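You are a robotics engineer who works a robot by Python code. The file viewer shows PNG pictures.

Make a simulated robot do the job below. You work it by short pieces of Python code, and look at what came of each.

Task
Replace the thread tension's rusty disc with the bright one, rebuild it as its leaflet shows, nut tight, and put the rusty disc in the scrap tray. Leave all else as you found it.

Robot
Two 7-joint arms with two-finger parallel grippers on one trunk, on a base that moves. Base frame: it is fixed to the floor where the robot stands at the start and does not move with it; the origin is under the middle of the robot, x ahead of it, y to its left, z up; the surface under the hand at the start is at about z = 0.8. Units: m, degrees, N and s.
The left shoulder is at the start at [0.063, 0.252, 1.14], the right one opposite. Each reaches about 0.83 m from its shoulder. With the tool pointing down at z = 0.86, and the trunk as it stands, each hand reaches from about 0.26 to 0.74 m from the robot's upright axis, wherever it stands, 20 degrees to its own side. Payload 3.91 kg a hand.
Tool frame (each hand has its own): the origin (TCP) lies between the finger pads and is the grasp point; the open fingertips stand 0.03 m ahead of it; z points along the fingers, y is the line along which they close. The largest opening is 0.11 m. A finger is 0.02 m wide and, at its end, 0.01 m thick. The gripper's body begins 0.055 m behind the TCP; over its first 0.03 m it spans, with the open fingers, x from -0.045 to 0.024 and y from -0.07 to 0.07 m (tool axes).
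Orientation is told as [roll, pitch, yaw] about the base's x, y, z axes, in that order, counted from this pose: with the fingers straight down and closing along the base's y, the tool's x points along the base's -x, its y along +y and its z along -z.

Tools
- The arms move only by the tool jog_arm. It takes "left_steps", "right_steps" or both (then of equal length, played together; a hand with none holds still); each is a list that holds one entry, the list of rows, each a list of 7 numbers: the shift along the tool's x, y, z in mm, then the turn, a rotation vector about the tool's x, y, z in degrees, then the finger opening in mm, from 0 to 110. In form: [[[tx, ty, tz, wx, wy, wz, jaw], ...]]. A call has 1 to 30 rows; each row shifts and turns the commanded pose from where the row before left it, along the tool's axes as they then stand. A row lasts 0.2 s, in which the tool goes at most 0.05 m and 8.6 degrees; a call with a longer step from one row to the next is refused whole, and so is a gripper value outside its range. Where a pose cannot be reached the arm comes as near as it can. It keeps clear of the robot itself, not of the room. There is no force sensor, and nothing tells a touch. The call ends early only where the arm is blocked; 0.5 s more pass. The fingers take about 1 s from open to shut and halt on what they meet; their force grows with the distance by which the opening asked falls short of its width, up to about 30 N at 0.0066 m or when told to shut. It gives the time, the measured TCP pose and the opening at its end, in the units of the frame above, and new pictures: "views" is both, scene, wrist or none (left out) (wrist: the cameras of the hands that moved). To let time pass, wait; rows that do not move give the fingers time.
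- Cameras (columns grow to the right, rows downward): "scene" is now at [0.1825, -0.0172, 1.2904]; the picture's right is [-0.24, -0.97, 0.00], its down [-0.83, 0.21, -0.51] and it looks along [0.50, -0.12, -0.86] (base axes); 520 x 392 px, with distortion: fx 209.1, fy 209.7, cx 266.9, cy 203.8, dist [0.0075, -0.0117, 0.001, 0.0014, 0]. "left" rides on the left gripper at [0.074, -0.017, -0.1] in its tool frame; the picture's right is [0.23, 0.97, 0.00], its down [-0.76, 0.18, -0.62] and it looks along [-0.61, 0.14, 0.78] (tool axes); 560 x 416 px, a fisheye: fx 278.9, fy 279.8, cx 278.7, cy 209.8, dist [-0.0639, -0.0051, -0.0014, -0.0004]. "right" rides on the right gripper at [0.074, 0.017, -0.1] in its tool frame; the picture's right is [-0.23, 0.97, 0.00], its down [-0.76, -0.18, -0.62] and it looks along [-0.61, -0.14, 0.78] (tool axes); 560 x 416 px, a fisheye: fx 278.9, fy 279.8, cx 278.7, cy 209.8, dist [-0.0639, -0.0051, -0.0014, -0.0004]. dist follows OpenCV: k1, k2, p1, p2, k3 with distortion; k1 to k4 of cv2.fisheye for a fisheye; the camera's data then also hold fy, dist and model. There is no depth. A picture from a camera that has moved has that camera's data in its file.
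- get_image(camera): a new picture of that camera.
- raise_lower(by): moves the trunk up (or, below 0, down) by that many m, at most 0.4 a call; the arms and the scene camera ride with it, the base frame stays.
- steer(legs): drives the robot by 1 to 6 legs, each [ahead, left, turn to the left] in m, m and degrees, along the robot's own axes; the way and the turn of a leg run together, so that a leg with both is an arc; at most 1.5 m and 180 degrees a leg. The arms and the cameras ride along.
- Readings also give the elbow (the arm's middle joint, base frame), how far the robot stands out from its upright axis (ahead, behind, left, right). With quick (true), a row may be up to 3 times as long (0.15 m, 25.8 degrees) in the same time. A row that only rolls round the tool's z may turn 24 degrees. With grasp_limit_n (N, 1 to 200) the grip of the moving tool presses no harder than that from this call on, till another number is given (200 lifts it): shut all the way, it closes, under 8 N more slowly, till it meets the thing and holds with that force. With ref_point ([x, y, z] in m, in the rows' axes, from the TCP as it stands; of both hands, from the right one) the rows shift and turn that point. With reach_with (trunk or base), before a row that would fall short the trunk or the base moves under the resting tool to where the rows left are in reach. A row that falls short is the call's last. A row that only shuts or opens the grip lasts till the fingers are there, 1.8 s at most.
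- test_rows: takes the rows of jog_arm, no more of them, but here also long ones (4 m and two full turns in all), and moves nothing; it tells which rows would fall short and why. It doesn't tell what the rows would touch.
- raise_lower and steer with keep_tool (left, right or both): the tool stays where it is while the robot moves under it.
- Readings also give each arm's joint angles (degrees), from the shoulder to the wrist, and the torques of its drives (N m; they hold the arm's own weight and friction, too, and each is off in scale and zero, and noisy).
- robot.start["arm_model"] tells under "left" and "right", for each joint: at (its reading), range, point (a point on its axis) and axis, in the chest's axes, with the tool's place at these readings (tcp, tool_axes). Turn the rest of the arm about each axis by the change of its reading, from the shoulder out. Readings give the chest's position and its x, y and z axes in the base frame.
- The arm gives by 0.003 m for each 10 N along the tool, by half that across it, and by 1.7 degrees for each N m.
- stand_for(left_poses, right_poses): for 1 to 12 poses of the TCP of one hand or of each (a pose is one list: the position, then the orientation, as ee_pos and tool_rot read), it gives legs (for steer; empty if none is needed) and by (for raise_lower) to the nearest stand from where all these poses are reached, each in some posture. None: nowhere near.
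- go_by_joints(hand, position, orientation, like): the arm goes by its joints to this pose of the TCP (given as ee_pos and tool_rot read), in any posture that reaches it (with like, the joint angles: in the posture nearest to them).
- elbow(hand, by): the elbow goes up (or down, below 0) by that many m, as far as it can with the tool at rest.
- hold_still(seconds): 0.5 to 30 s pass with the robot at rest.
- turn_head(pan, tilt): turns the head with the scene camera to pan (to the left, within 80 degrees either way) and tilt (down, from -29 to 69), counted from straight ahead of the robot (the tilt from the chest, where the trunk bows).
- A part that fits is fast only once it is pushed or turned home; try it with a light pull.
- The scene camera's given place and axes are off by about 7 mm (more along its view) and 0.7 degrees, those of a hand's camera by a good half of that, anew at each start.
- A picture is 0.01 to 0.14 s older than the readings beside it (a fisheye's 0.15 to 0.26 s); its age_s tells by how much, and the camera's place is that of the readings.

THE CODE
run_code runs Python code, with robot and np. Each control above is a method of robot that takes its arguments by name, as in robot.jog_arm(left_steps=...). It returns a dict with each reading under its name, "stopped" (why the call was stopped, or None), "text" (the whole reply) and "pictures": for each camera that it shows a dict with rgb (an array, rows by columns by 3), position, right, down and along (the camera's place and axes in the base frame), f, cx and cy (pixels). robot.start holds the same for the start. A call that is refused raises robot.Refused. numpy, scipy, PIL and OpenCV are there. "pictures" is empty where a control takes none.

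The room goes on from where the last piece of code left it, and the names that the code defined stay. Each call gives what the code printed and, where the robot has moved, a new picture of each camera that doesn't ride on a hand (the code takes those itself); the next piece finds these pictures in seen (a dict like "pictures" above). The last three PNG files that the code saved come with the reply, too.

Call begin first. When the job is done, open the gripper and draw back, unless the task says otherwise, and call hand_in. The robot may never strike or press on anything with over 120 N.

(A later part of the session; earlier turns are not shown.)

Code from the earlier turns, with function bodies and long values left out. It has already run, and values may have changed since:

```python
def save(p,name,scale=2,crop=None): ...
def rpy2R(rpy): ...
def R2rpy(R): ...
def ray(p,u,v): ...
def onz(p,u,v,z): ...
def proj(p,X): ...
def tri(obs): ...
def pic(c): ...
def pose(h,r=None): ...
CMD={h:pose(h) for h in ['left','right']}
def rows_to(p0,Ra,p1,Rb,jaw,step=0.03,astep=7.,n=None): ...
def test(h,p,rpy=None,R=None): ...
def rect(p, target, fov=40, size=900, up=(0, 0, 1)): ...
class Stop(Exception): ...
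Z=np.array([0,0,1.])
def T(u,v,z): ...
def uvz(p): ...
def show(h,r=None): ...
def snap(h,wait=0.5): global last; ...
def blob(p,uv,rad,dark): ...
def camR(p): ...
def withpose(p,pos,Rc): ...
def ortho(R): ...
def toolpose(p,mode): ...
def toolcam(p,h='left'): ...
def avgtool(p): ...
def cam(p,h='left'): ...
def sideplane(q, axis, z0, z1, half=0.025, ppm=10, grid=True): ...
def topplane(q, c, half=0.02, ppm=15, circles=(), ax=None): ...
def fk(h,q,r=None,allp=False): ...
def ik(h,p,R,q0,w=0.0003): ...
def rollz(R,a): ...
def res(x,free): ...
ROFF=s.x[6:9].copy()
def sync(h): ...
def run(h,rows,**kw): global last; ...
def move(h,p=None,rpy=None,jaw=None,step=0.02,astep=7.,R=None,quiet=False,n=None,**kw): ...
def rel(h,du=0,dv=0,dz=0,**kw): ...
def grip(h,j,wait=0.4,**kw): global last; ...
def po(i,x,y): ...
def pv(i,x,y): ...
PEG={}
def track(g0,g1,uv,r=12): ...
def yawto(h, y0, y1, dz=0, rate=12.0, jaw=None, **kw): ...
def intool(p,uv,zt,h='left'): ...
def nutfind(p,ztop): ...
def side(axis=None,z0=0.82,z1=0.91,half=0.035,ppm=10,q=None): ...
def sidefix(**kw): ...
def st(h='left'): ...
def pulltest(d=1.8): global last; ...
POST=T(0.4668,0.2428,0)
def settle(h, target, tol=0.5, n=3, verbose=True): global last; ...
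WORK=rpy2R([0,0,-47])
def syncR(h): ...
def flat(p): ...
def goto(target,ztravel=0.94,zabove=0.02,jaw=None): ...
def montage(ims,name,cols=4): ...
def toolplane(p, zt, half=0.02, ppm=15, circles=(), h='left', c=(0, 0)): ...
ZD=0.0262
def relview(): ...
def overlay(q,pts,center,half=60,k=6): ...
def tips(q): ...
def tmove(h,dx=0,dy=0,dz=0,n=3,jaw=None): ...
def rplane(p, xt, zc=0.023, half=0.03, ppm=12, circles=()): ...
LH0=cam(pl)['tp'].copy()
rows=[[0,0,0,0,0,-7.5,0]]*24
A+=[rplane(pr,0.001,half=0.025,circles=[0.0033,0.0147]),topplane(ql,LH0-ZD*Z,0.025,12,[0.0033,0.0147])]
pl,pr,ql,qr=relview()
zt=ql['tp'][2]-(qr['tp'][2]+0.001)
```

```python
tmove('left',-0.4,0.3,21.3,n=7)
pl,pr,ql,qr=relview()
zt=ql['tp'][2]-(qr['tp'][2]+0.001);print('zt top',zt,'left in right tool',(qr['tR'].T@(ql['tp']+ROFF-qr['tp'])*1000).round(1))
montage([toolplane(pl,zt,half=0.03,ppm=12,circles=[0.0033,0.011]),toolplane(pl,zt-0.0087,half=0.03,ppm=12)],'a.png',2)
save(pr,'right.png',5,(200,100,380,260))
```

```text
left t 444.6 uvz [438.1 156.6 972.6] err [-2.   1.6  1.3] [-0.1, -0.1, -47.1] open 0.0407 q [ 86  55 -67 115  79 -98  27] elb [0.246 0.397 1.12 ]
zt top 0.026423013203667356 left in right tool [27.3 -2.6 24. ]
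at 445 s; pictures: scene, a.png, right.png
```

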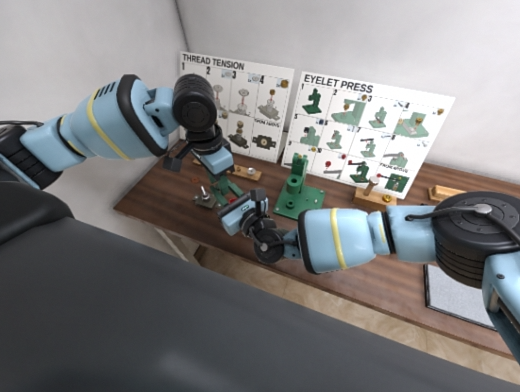

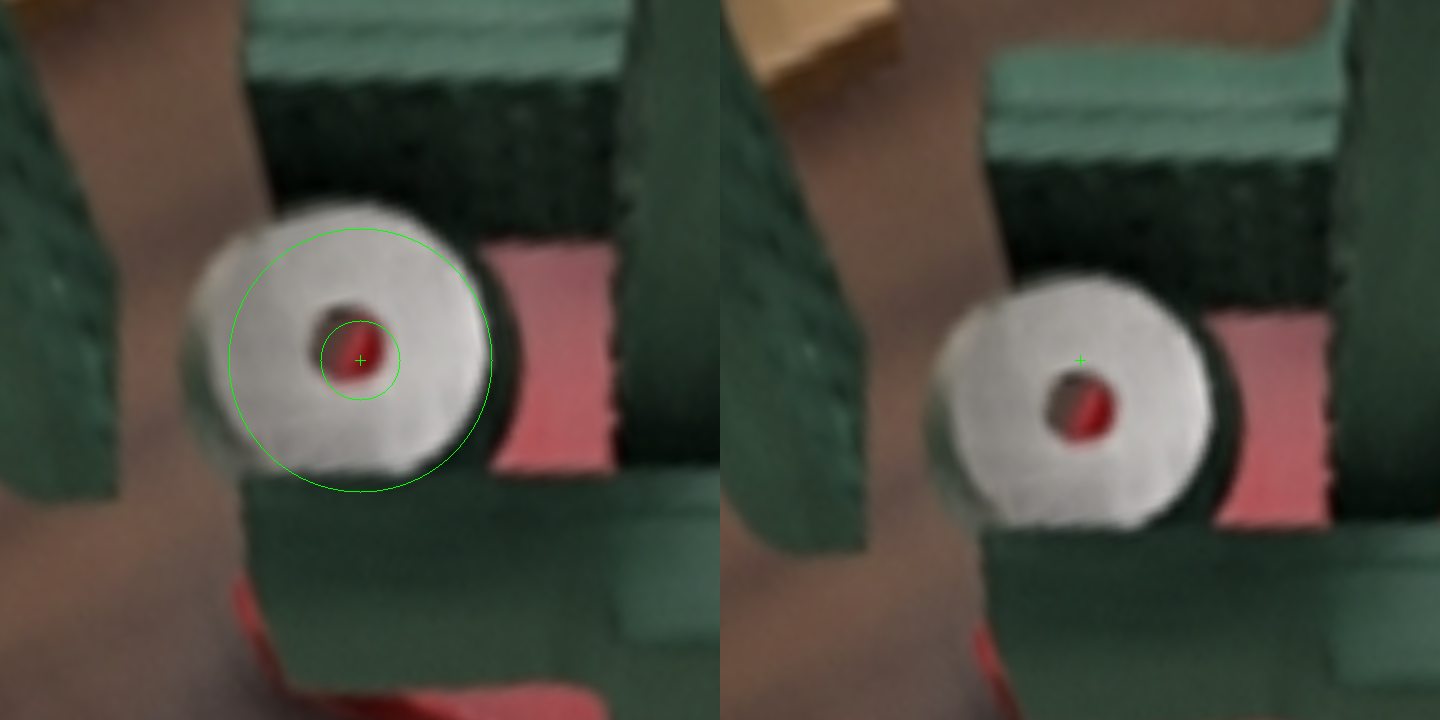

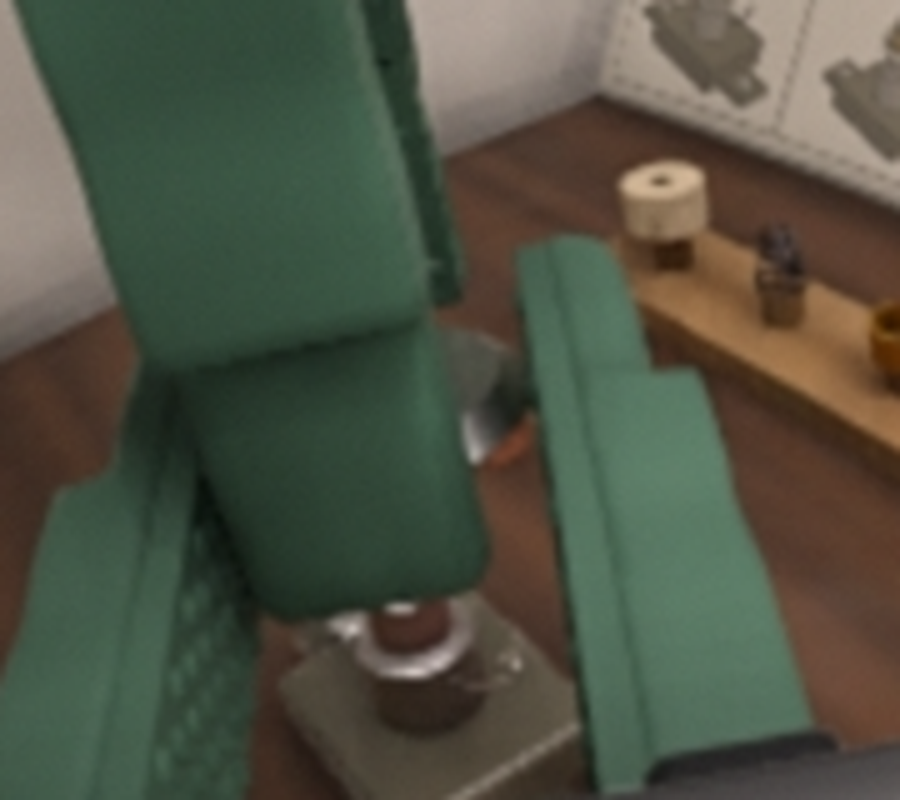

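```python
tmove('left',-1.0,0.9,1.3,n=2,jaw=35)
pl,pr,ql,qr=relview()
zt=ql['tp'][2]-(qr['tp'][2]+0.001);print('zt top',zt)
A=[toolplane(pl,0.025,half=0.025,ppm=12,circles=[0.0033,0.011])]
grip('left',0,grasp_limit_n=7.5,wait=1.0)
pl,pr,ql,qr=relview();print(pl['open'],pr['open'])
A+=[toolplane(pl,0.025,half=0.025,ppm=12,circles=[0.0033,0.011])]
montage(A,'a.png',2)
```

```text
left t 446.0 uvz [439.7 156.2 970.7] err [-1.7  0.9  0.7] [-0.1, -0.1, -47.1] open 0.0348 q [ 86  55 -67 115  79 -98  27] elb [0.247 0.395 1.121]
zt top 0.024873037450996338
left opening 0.0287 uvz [439.7 155.9 970.9] tq [16.74, 3.38, 8.72, 1.91, -0.13, 0.22, 0.02]
0.0287 0.0289
at 449 s; pictures: scene, a.png
```

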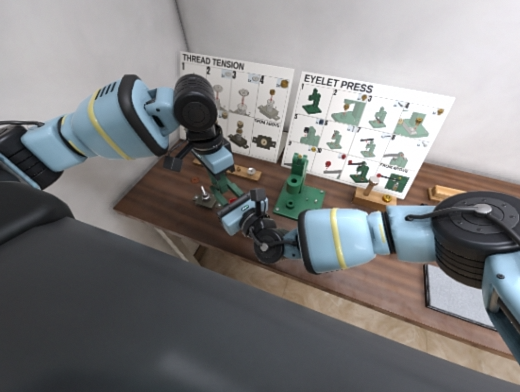

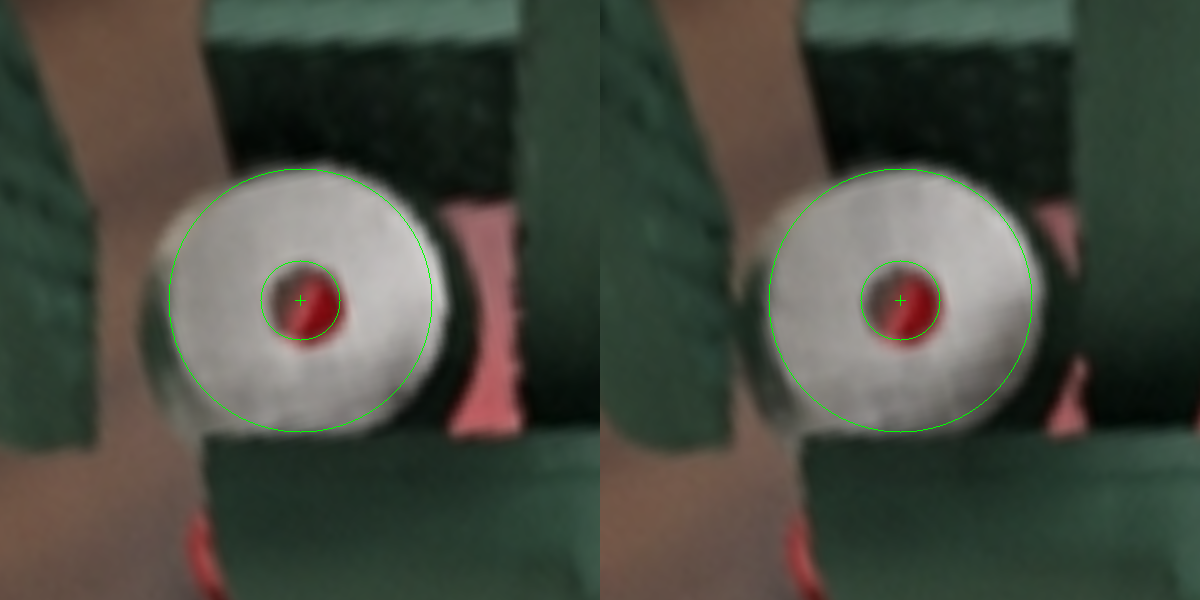

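```python
run('right',[[0,0,0,0,0,0,34]]);run('right',[[0,0,0,0,0,0,48]])
pl=snap('left');print(pl['open']);assert pl['open']>0.026
A=[toolplane(pl,0.025,half=0.025,ppm=12,circles=[0.0033,0.011])]
tmove('right',0,0,-60,n=8)
move('left',T(0.50,0.26,0.97),R=WORK,step=0.015)
run('right',[[0,0,0,0,0,7.5,110]]*24);CMD['right']=(CMD['right'][0],rollz(CMD['right'][1],180));show('right')
syncR('right')
move('right',T(0.405,0.12,0.93),[0,-70,43],step=0.012,astep=4)
move('right',T(0.413,0.148,0.89),[0,-62,43],step=0.012,astep=4)
pl=snap('left');A.append(toolplane(pl,0.025,half=0.025,ppm=12,circles=[0.0033,0.011]))
RS1=snap('right');RS=cam(RS1,'right');print(uvz(RS['position']))
A.append(sidefix(z0=0.825,z1=0.885,half=0.03))
montage(A,'a.png',3)
```

```text
0.0287
right t 452.7 uvz [397.4  83.9 945.6] err [-0.2  0.2  2.2] [18.2, 89.8, -118.4] open 0.0478 q [  98    0 -124  100  -43  -56  -53] elb [ 0.369 -0.335  1.108]
left t 454.9 uvz [500.4 259.9 971.8] err [ 0.4 -0.1  1.8] [-0.1, -0.2, -47.1] open 0.0287 q [ 89  59 -67  97  80 -95   5] elb [0.23  0.413 1.135]
right t 460.2 [0.4061, -0.0368, 0.9456] uvz [0.3991 0.0835 0.9456] [-73.7, -89.8, 116.8] open 0.1101 q [50.4, 7.1, -73.5, 100.1, -27.2, -20.6, 56.9] elb [ 0.224 -0.376  0.913] stop None
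right t 462.0 uvz [404.4 120.8 930.8] err [-0.6  0.8  0.8] [-0.1, -69.9, 43.2] open 0.1101 q [ 70   2 -86  97   1 -41  53] elb [ 0.302 -0.342  0.983]
right t 463.4 uvz [413.5 148.6 891.1] err [0.5 0.6 1.1] [-0.2, -62.2, 43.3] open 0.1101 q [ 72  -5 -89  85   9 -40  50] elb [ 0.308 -0.305  0.994]
[0.33686506 0.04837732 0.87046294]
at 464 s; pictures: scene, a.png
```

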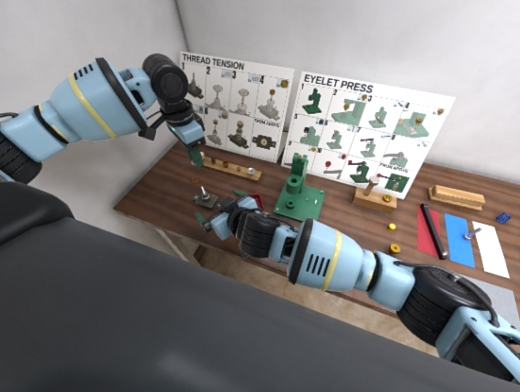

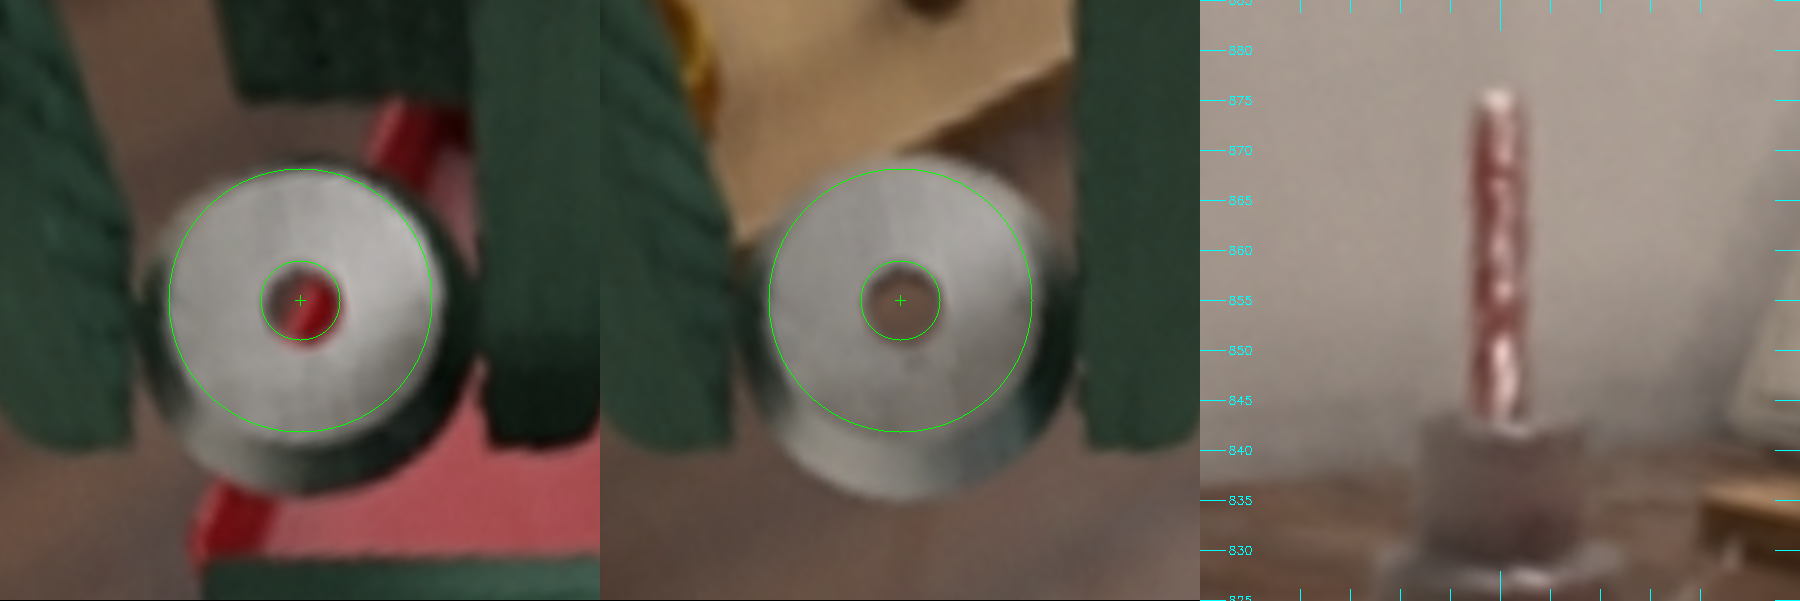

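```python
syncR('left')
move('left',POST+0.95*Z,R=WORK,step=0.015)
p=settle('left',POST+0.94*Z,n=2,tol=0.6)
def postview(p,half=0.02,ppm=15):
    q=cam(p);zt=q['tp'][2]-0.876
    return toolplane(p,zt,half,ppm,[0.0025])
A=[postview(p)]
save(p,'left.png',5,(200,70,350,220))
move('left',POST+0.910*Z,step=0.008)
p=snap('left');q=cam(p);print(uvz(q['tp'])*1000,R2rpy(q['tR']))
A+=[toolplane(p,q['tp'][2]-0.8432,0.02,15,[0.0085,0.0025]),sidefix(z0=0.86,z1=0.90,half=0.02,ppm=15)]
montage(A,'a.png',3)
```

```text
left t 465.8 uvz [466.5 242.2 949.6] err [-0.3 -0.6 -0.4] [-0.1, -0.2, -47.1] open 0.0287 q [ 85  62 -68 106  79 -93  11] elb [0.215 0.421 1.132]
settled [467.  242.6 941.1] err [ 0.2 -0.2  1.1] [ -0.15  -0.13 -47.1 ]
left t 469.6 uvz [464.9 242.4 910.3] err [-1.9 -0.4  0.3] [-0.2, -0.1, -47.1] open 0.0287 q [ 81  61 -69 104  76 -88  10] elb [0.214 0.419 1.118]
[465.6080247  242.90012687 910.36528079] [ -0.17860503  -0.19061053 -47.07946544]
at 470 s; pictures: scene, left.png, a.png
```

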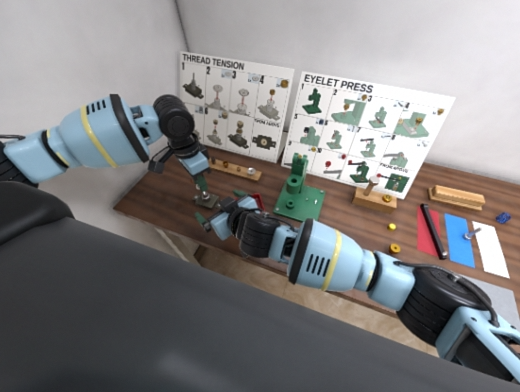

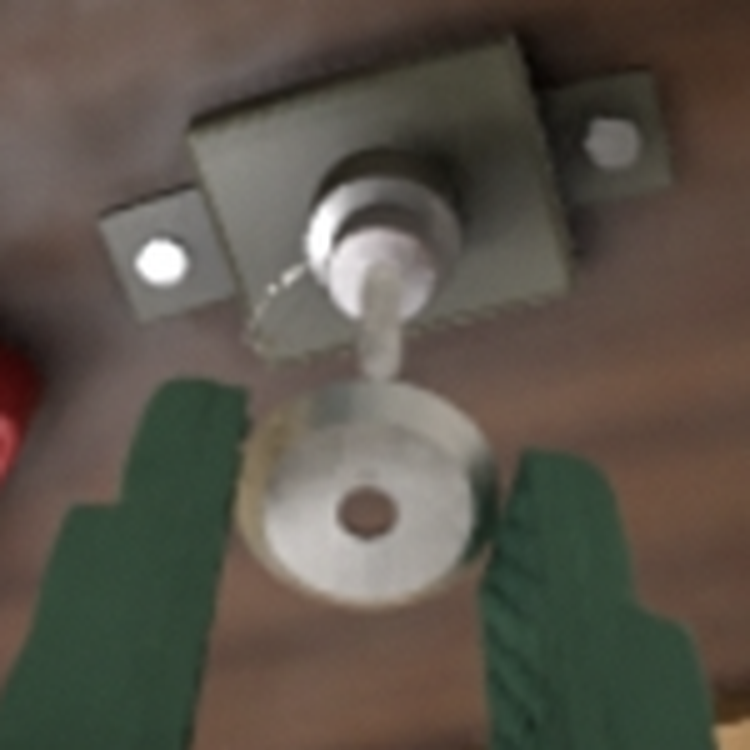

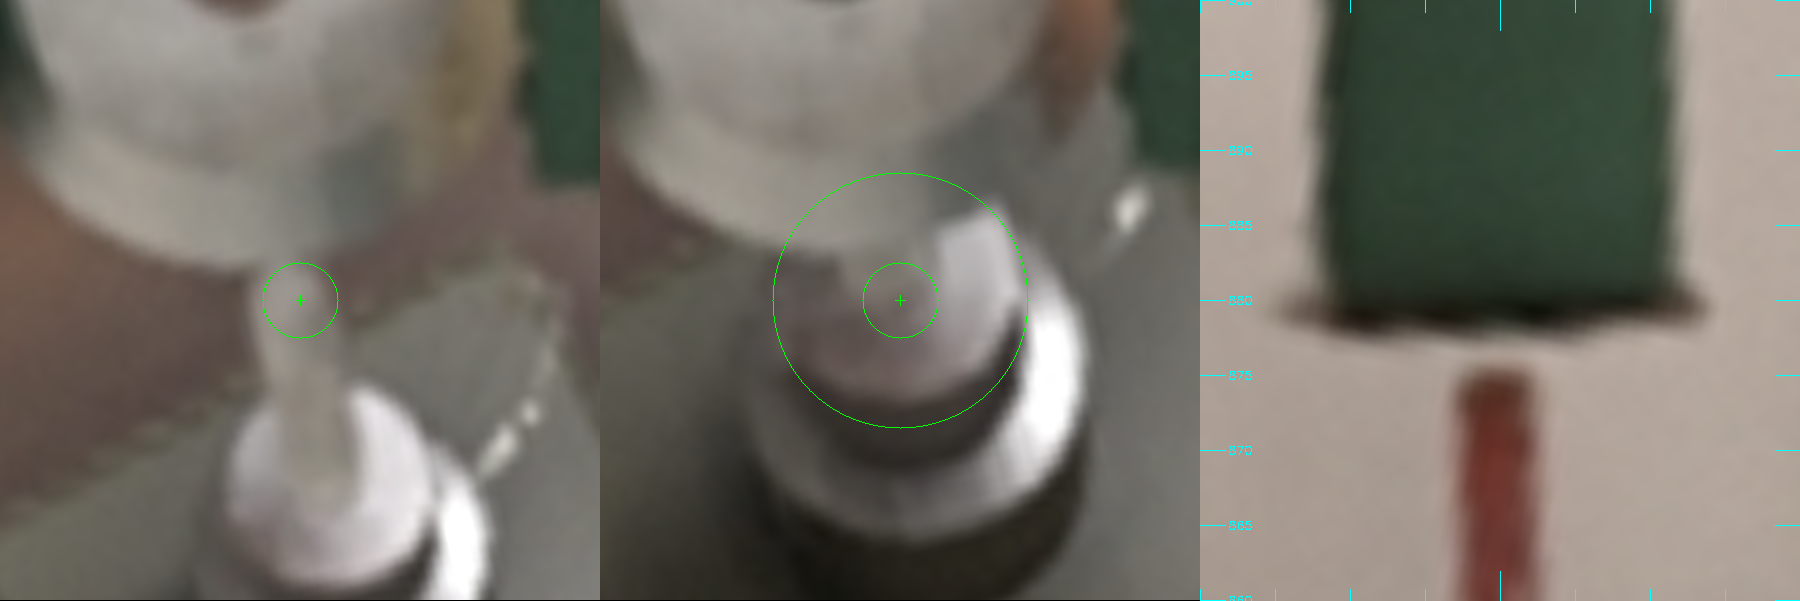

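```python
A=[]
for d in (-3,-3,-4):
    rel('left',dz=d,n=3);p=snap('left')
    A+=[toolplane(p,0.0265,0.016,15,[0.0033]),sidefix(z0=0.858,z1=0.89,half=0.018,ppm=15)]
montage([A[0],A[2],A[4],A[1],A[3],A[5]],'a.png',3)
```

```text
left t 470.9 uvz [466.9 243.8 907. ] err [0.1 1.  0. ] [-0.2, -0.2, -47.1] open 0.0287 q [ 80  61 -69 104  76 -88  10] elb [0.209 0.42  1.115]
left t 472.3 uvz [467.1 242.9 905.5] err [0.3 0.1 1.5] [-0.2, -0.2, -47.1] open 0.0287 q [ 80  61 -69 103  75 -88  10] elb [0.211 0.418 1.115]
left t 473.8 uvz [467.6 242.7 901.1] err [ 0.8 -0.1  1.1] [-0.2, -0.2, -47.1] open 0.0287 q [ 80  61 -69 103  75 -87  10] elb [0.212 0.417 1.113]
at 474 s; pictures: scene, a.png
```

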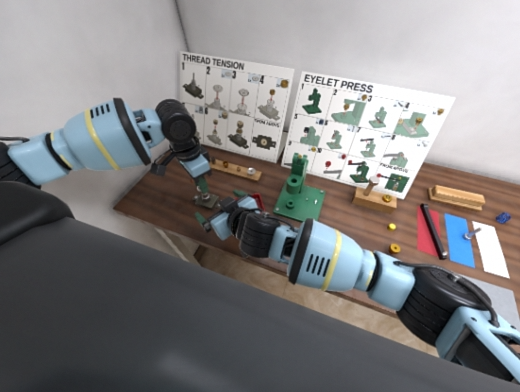

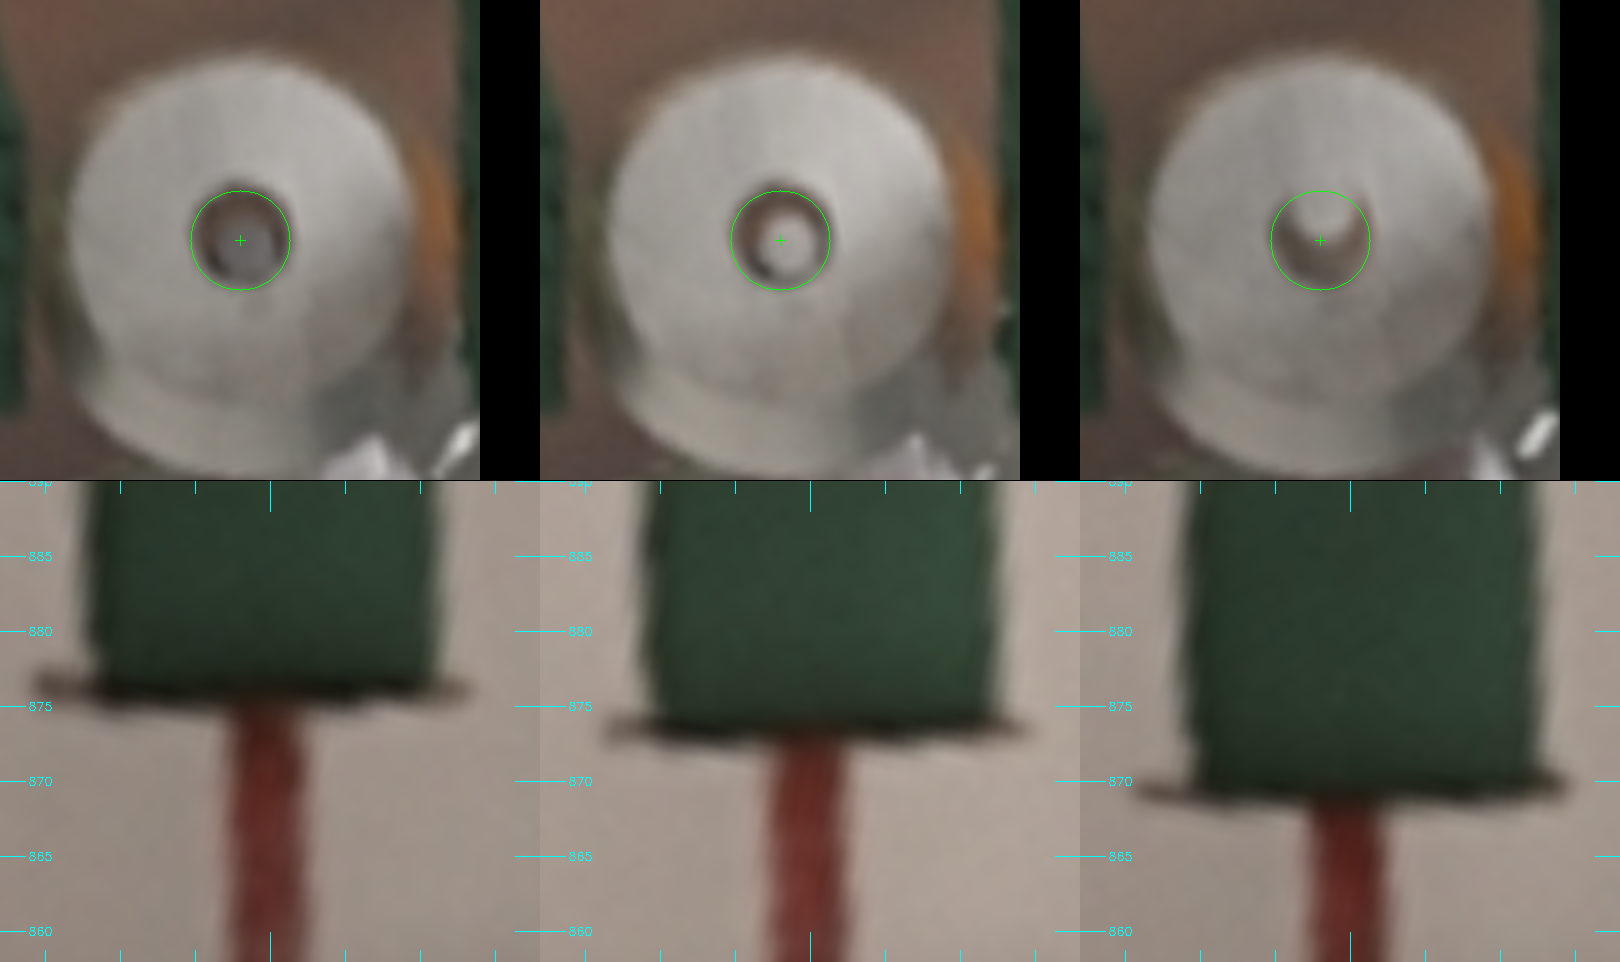

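```python
A=[]
for d in (-13,-13):
    rel('left',dz=d,n=7);p=snap('left')
    A+=[toolplane(p,0.0265,0.016,15,[0.0033]),sidefix(z0=0.83,z1=0.862,half=0.018,ppm=15)]
montage([A[0],A[2],A[1],A[3]],'a.png',2)
```

```text
left t 476.0 uvz [467.6 243.2 887. ] err [0.8 0.4 0. ] [-0.2, -0.2, -47.1] open 0.0287 q [ 79  60 -70 102  74 -86   9] elb [0.211 0.415 1.108]
left t 478.2 uvz [466.3 243.9 873.8] err [-0.5  1.1 -0.2] [-0.2, -0.2, -47.1] open 0.0287 q [ 77  60 -70 101  73 -84   9] elb [0.211 0.414 1.103]
at 479 s; pictures: scene, a.png
```

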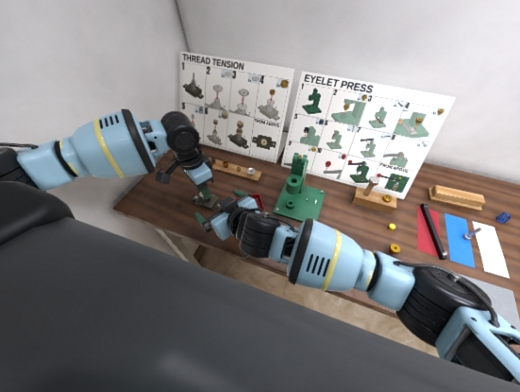

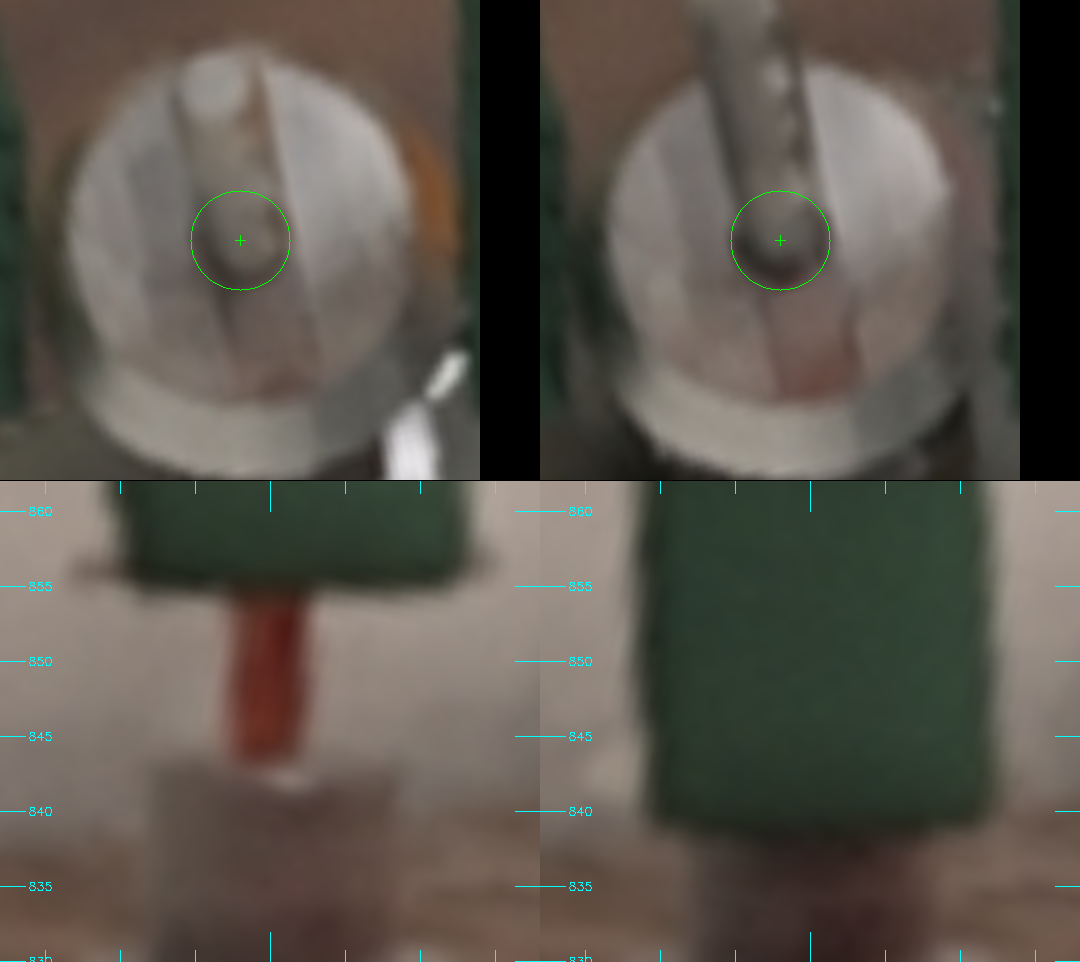

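```python
rel('left',dz=-0.8,n=2)
run('left',[[0,0,0,0,0,0,33]]);run('left',[[0,0,0,0,0,0,39]]);rel('left',dz=45,n=6);p=snap('left')
A=[sidefix(z0=0.825,z1=0.885,half=0.03),topplane(cam(p),POST+0.846*Z,0.03,10,[0.011])]
S1=flat(PEG[1])+T(0.0003,-0.0003,0)
goto(S1+0.875*Z,jaw=38,zabove=0.0,ztravel=0.925)
p=settle('left',S1+0.868*Z,n=2,tol=0.6);A.append(topplane(cam(p),S1+0.8232*Z,0.03,10,[0.0148]))
move('left',S1+0.852*Z,step=0.005)
p=settle('left',S1+0.8518*Z,n=1,tol=0.8)
A+=[toolplane(p,0.0286,circles=[0.0148]),sidefix(axis=PEG[1],z0=0.80,z1=0.86,half=0.03)]
montage(A,'a.png',3)
```

```text
left t 479.2 uvz [465.4 242.5 872.3] err [-1.4 -0.3 -0.9] [-0.2, -0.2, -47.1] open 0.0287 q [ 77  60 -70 101  73 -84   9] elb [0.211 0.414 1.103]
left t 482.1 uvz [467.  244.3 918.8] err [0.2 1.5 0.6] [0.3, 0.2, -47.1] open 0.0389 q [ 81  61 -68 104  76 -90  10] elb [0.215 0.418 1.114]
settled [620.  151.6 867.6] err [-0.5  0.4 -0.4] [  0.27   0.22 -47.09]
left t 489.5 uvz [619.9 152.6 852.3] err [-0.6  1.4  0.3] [0.3, 0.2, -47.1] open 0.0389 q [ 88  27 -73  56  70 -84  -3] elb [0.335 0.264 1.088]
settled [621.1 150.6 852.3] err [ 0.6 -0.6  0.5] [  0.28   0.16 -47.09]
at 491 s; pictures: scene, a.png
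```

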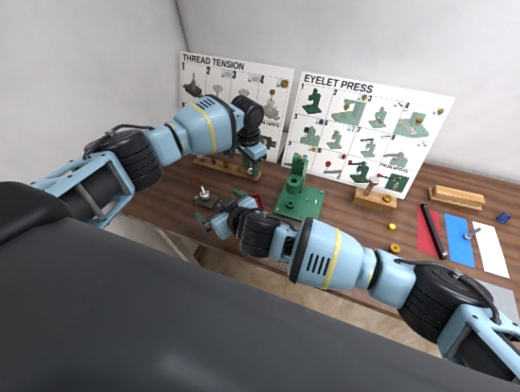

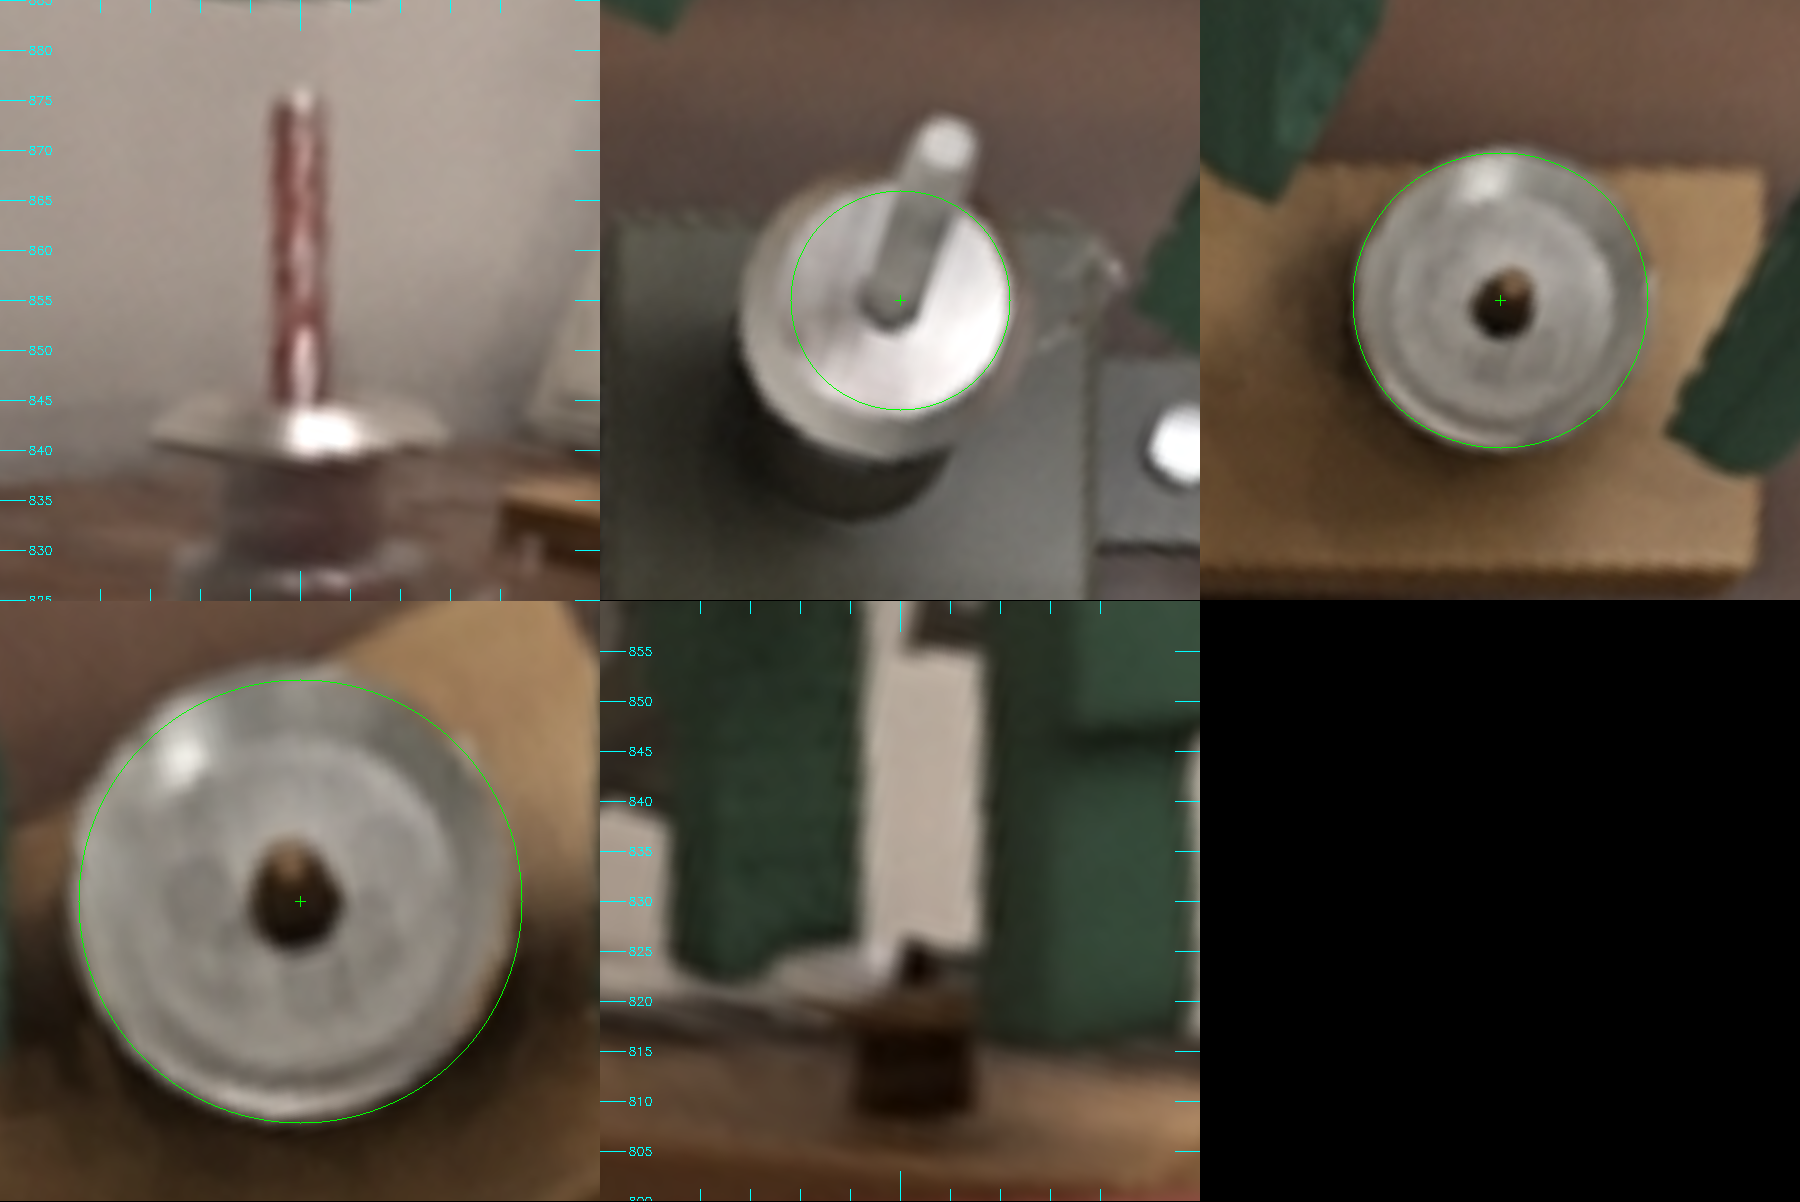

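```python
tmove('left',0,0.3,0,n=1,jaw=34)
grip('left',0,grasp_limit_n=7,wait=1.0)
p=snap('left');print(uvz(cam(p)['tp'])*1000)
rel('left',dz=15,n=6,quiet=True)
syncR('left')
goto(POST+0.93*Z,zabove=0.0,ztravel=0.93)
p=settle('left',POST+0.925*Z,n=2,tol=0.6)
move('left',POST+0.912*Z,step=0.006)
def align(p,zt_part,zref,rref,circ=(0.0033,)):
    q=cam(p);print('tcp',(uvz(q['tp'])*1000).round(1),R2rpy(q['tR']).round(2),'open',p['open'])
    return [toolplane(p,zt_part,0.02,15,circ),toolplane(p,q['tp'][2]-zref,0.02,15,[rref,0.0025]),sidefix(z0=0.86,z1=0.90,half=0.02,ppm=15)]
p=snap('left');montage(align(p,0.0297,0.846,0.011),'a.png',3)
```

```text
left t 491.7 uvz [621.4 151.6 851.6] err [ 0.8  0.2 -0.2] [0.3, 0.2, -47.1] open 0.0336 q [ 88  26 -73  55  70 -84  -3] elb [0.336 0.263 1.086]
left opening 0.0284 uvz [621.5 151.5 851.5] tq [23.78, 1.85, 7.33, 2.84, -0.11, 0.24, 0.01]
[621.55678454 151.49096987 851.50931585]
settled [467.6 243.  925.7] err [0.8 0.2 0.7] [ -0.37  -0.02 -47.08]
left t 502.9 uvz [467.3 244.3 911.8] err [ 0.5  1.5 -0.2] [-0.3, 0.1, -47.1] open 0.0284 q [ 82  61 -69 103  76 -89  10] elb [0.213 0.417 1.12 ]
tcp [467.5 243.7 912. ] [ -0.3   -0.03 -47.09] open 0.0284
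at 503 s; pictures: scene, a.png
```

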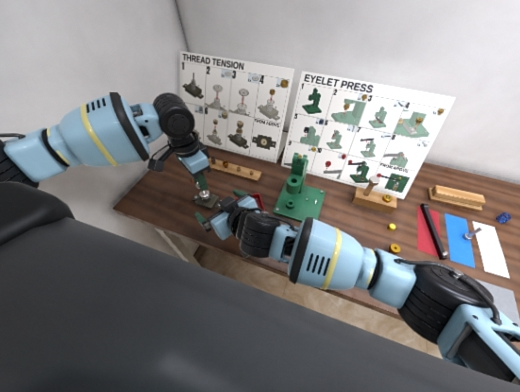

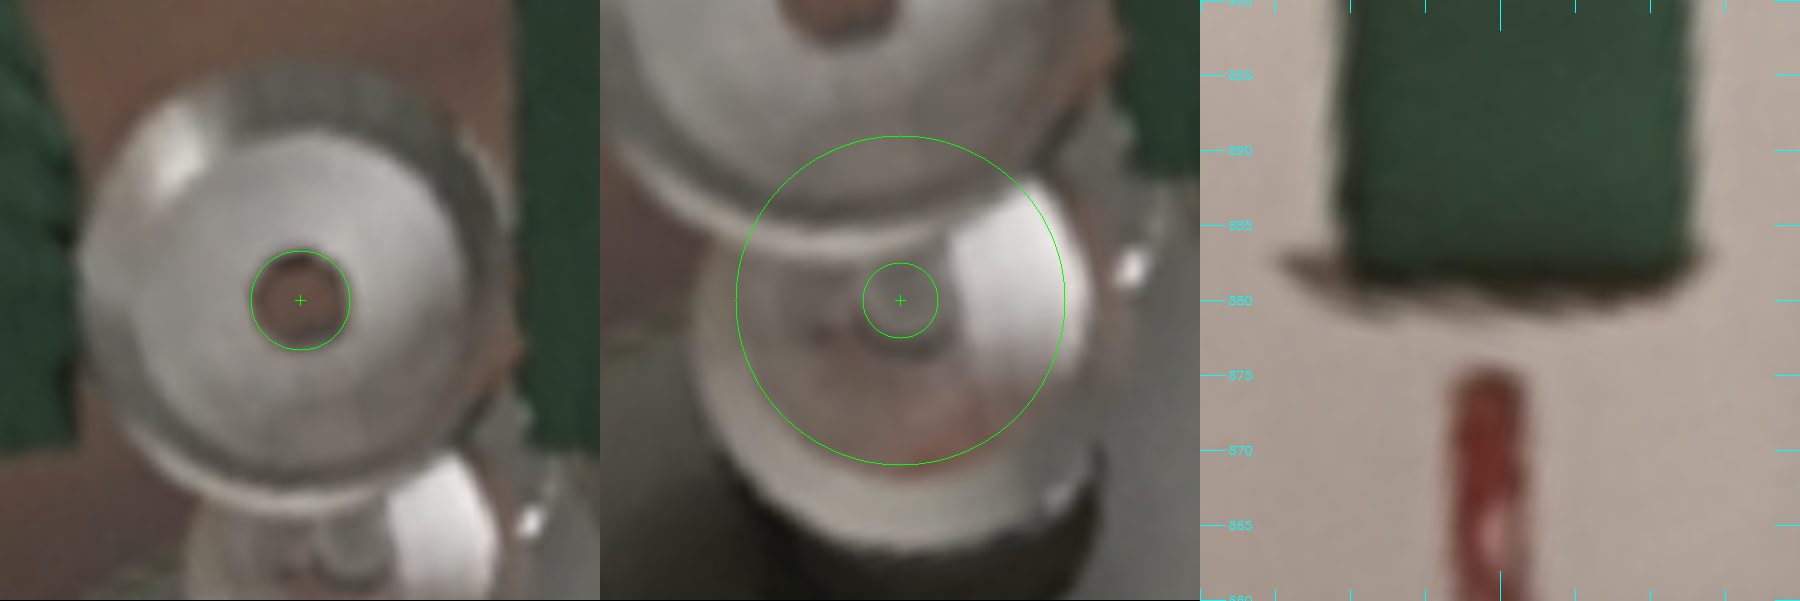

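```python
tmove('left',0.4,-0.6,2.0,n=2);p=snap('left')
A=[toolplane(p,0.0297,0.016,15,[0.0033]),sidefix(z0=0.858,z1=0.89,half=0.018,ppm=15)]
montage(A,'a.png',2)
```

```text
left t 504.1 uvz [467.5 243.7 911. ] err [1.3 1.2 1. ] [-0.3, 0.0, -47.1] open 0.0284 q [ 81  61 -69 104  76 -88  10] elb [0.21  0.416 1.117]
at 505 s; pictures: scene, a.png
```

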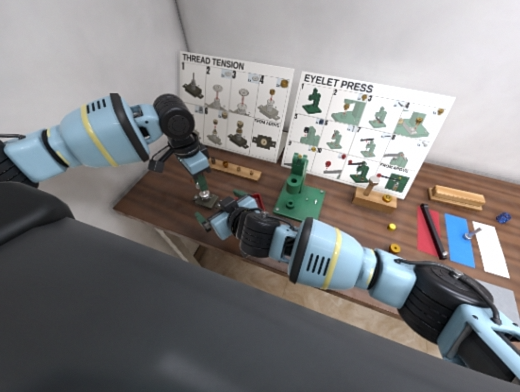

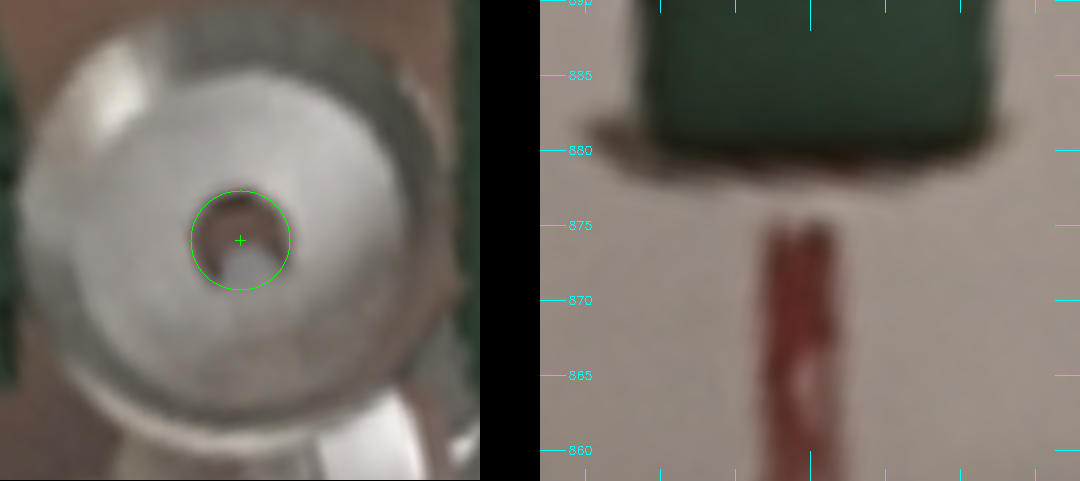

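```python
tmove('left',0,-0.2,6.0,n=6);p=snap('left')
A=[toolplane(p,0.0297,0.016,15,[0.0033]),sidefix(z0=0.858,z1=0.89,half=0.018,ppm=15)]
montage(A,'a.png',2)
```

```text
left t 506.1 uvz [466.1 242.6 903.5] err [ 0.1  0.3 -0.5] [-0.3, 0.0, -47.1] open 0.0284 q [ 81  61 -69 103  76 -88  10] elb [0.211 0.421 1.113]
at 507 s; pictures: scene, a.png
```

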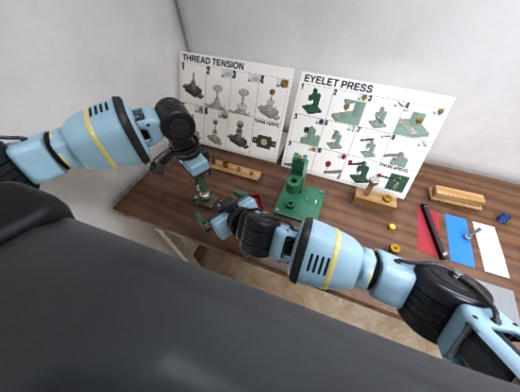

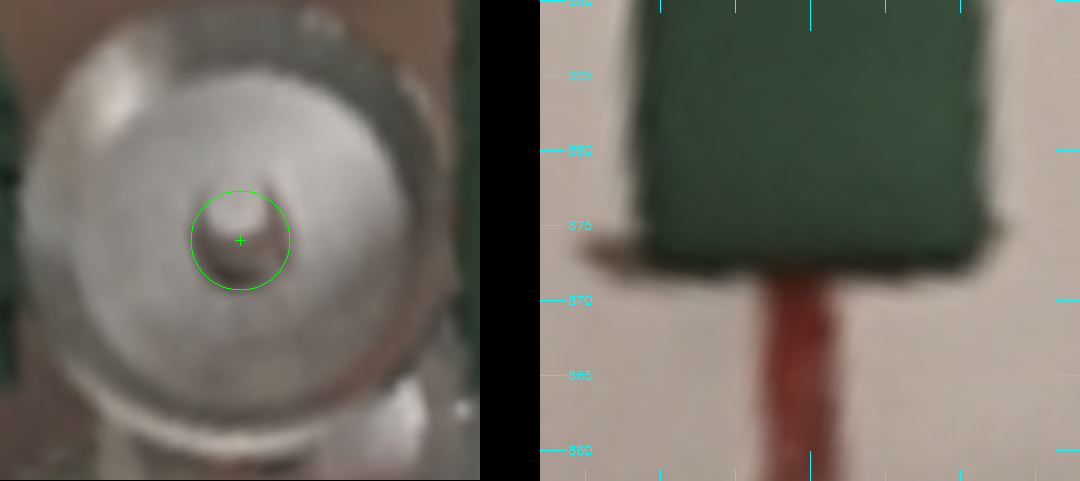

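```python
rel('left',dz=-13,n=7,quiet=True);rel('left',dz=-12.7,n=7);p=snap('left')
A=[toolplane(p,0.0297,0.02,15,[0.0033])]
run('left',[[0,0,0,0,0,0,33]]);run('left',[[0,0,0,0,0,0,39]]);rel('left',dz=42,n=6);p=snap('left')
A+=[sidefix(z0=0.825,z1=0.885,half=0.03),topplane(cam(p),POST+0.849*Z,0.03,10,[0.0148])]
S3=flat(PEG[3])+T(0.0005,0.0,0)
goto(S3+0.875*Z,jaw=31,zabove=0.0,ztravel=0.925)
p=settle('left',S3+0.872*Z,n=2,tol=0.6);A.append(topplane(cam(p),S3+0.8307*Z,0.03,10,[0.010]))
move('left',S3+0.8555*Z,step=0.005)
p=settle('left',S3+0.8555*Z,n=1,tol=0.8)
A+=[toolplane(p,0.0248,circles=[0.010]),sidefix(axis=PEG[3],z0=0.80,z1=0.86,half=0.03)]
montage(A,'a.png',3)
```

```text
left t 510.2 uvz [466.3 243.6 878.4] err [0.2 1.3 0.1] [-0.3, 0.0, -47.1] open 0.0281 q [ 78  60 -70 102  74 -85   9] elb [0.211 0.412 1.105]
left t 513.8 uvz [465.1 243.4 921.2] err [-1.   1.1  0.9] [-0.3, 0.0, -47.1] open 0.0392 q [ 81  62 -68 104  77 -90  10] elb [0.213 0.417 1.121]
settled [622.  250.9 872.2] err [ 0.3 -0.2  0.2] [ -0.47   0.02 -47.1 ]
left t 521.0 uvz [622.3 252.2 855. ] err [ 0.6  1.1 -0.5] [-0.4, 0.0, -47.0] open 0.0304 q [ 87  33 -69  49  71 -84 -17] elb [0.323 0.299 1.091]
settled [622.  250.9 855. ] err [ 0.3 -0.2 -0.5] [ -0.49  -0.02 -46.99]
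at 523 s; pictures: scene, a.png
```

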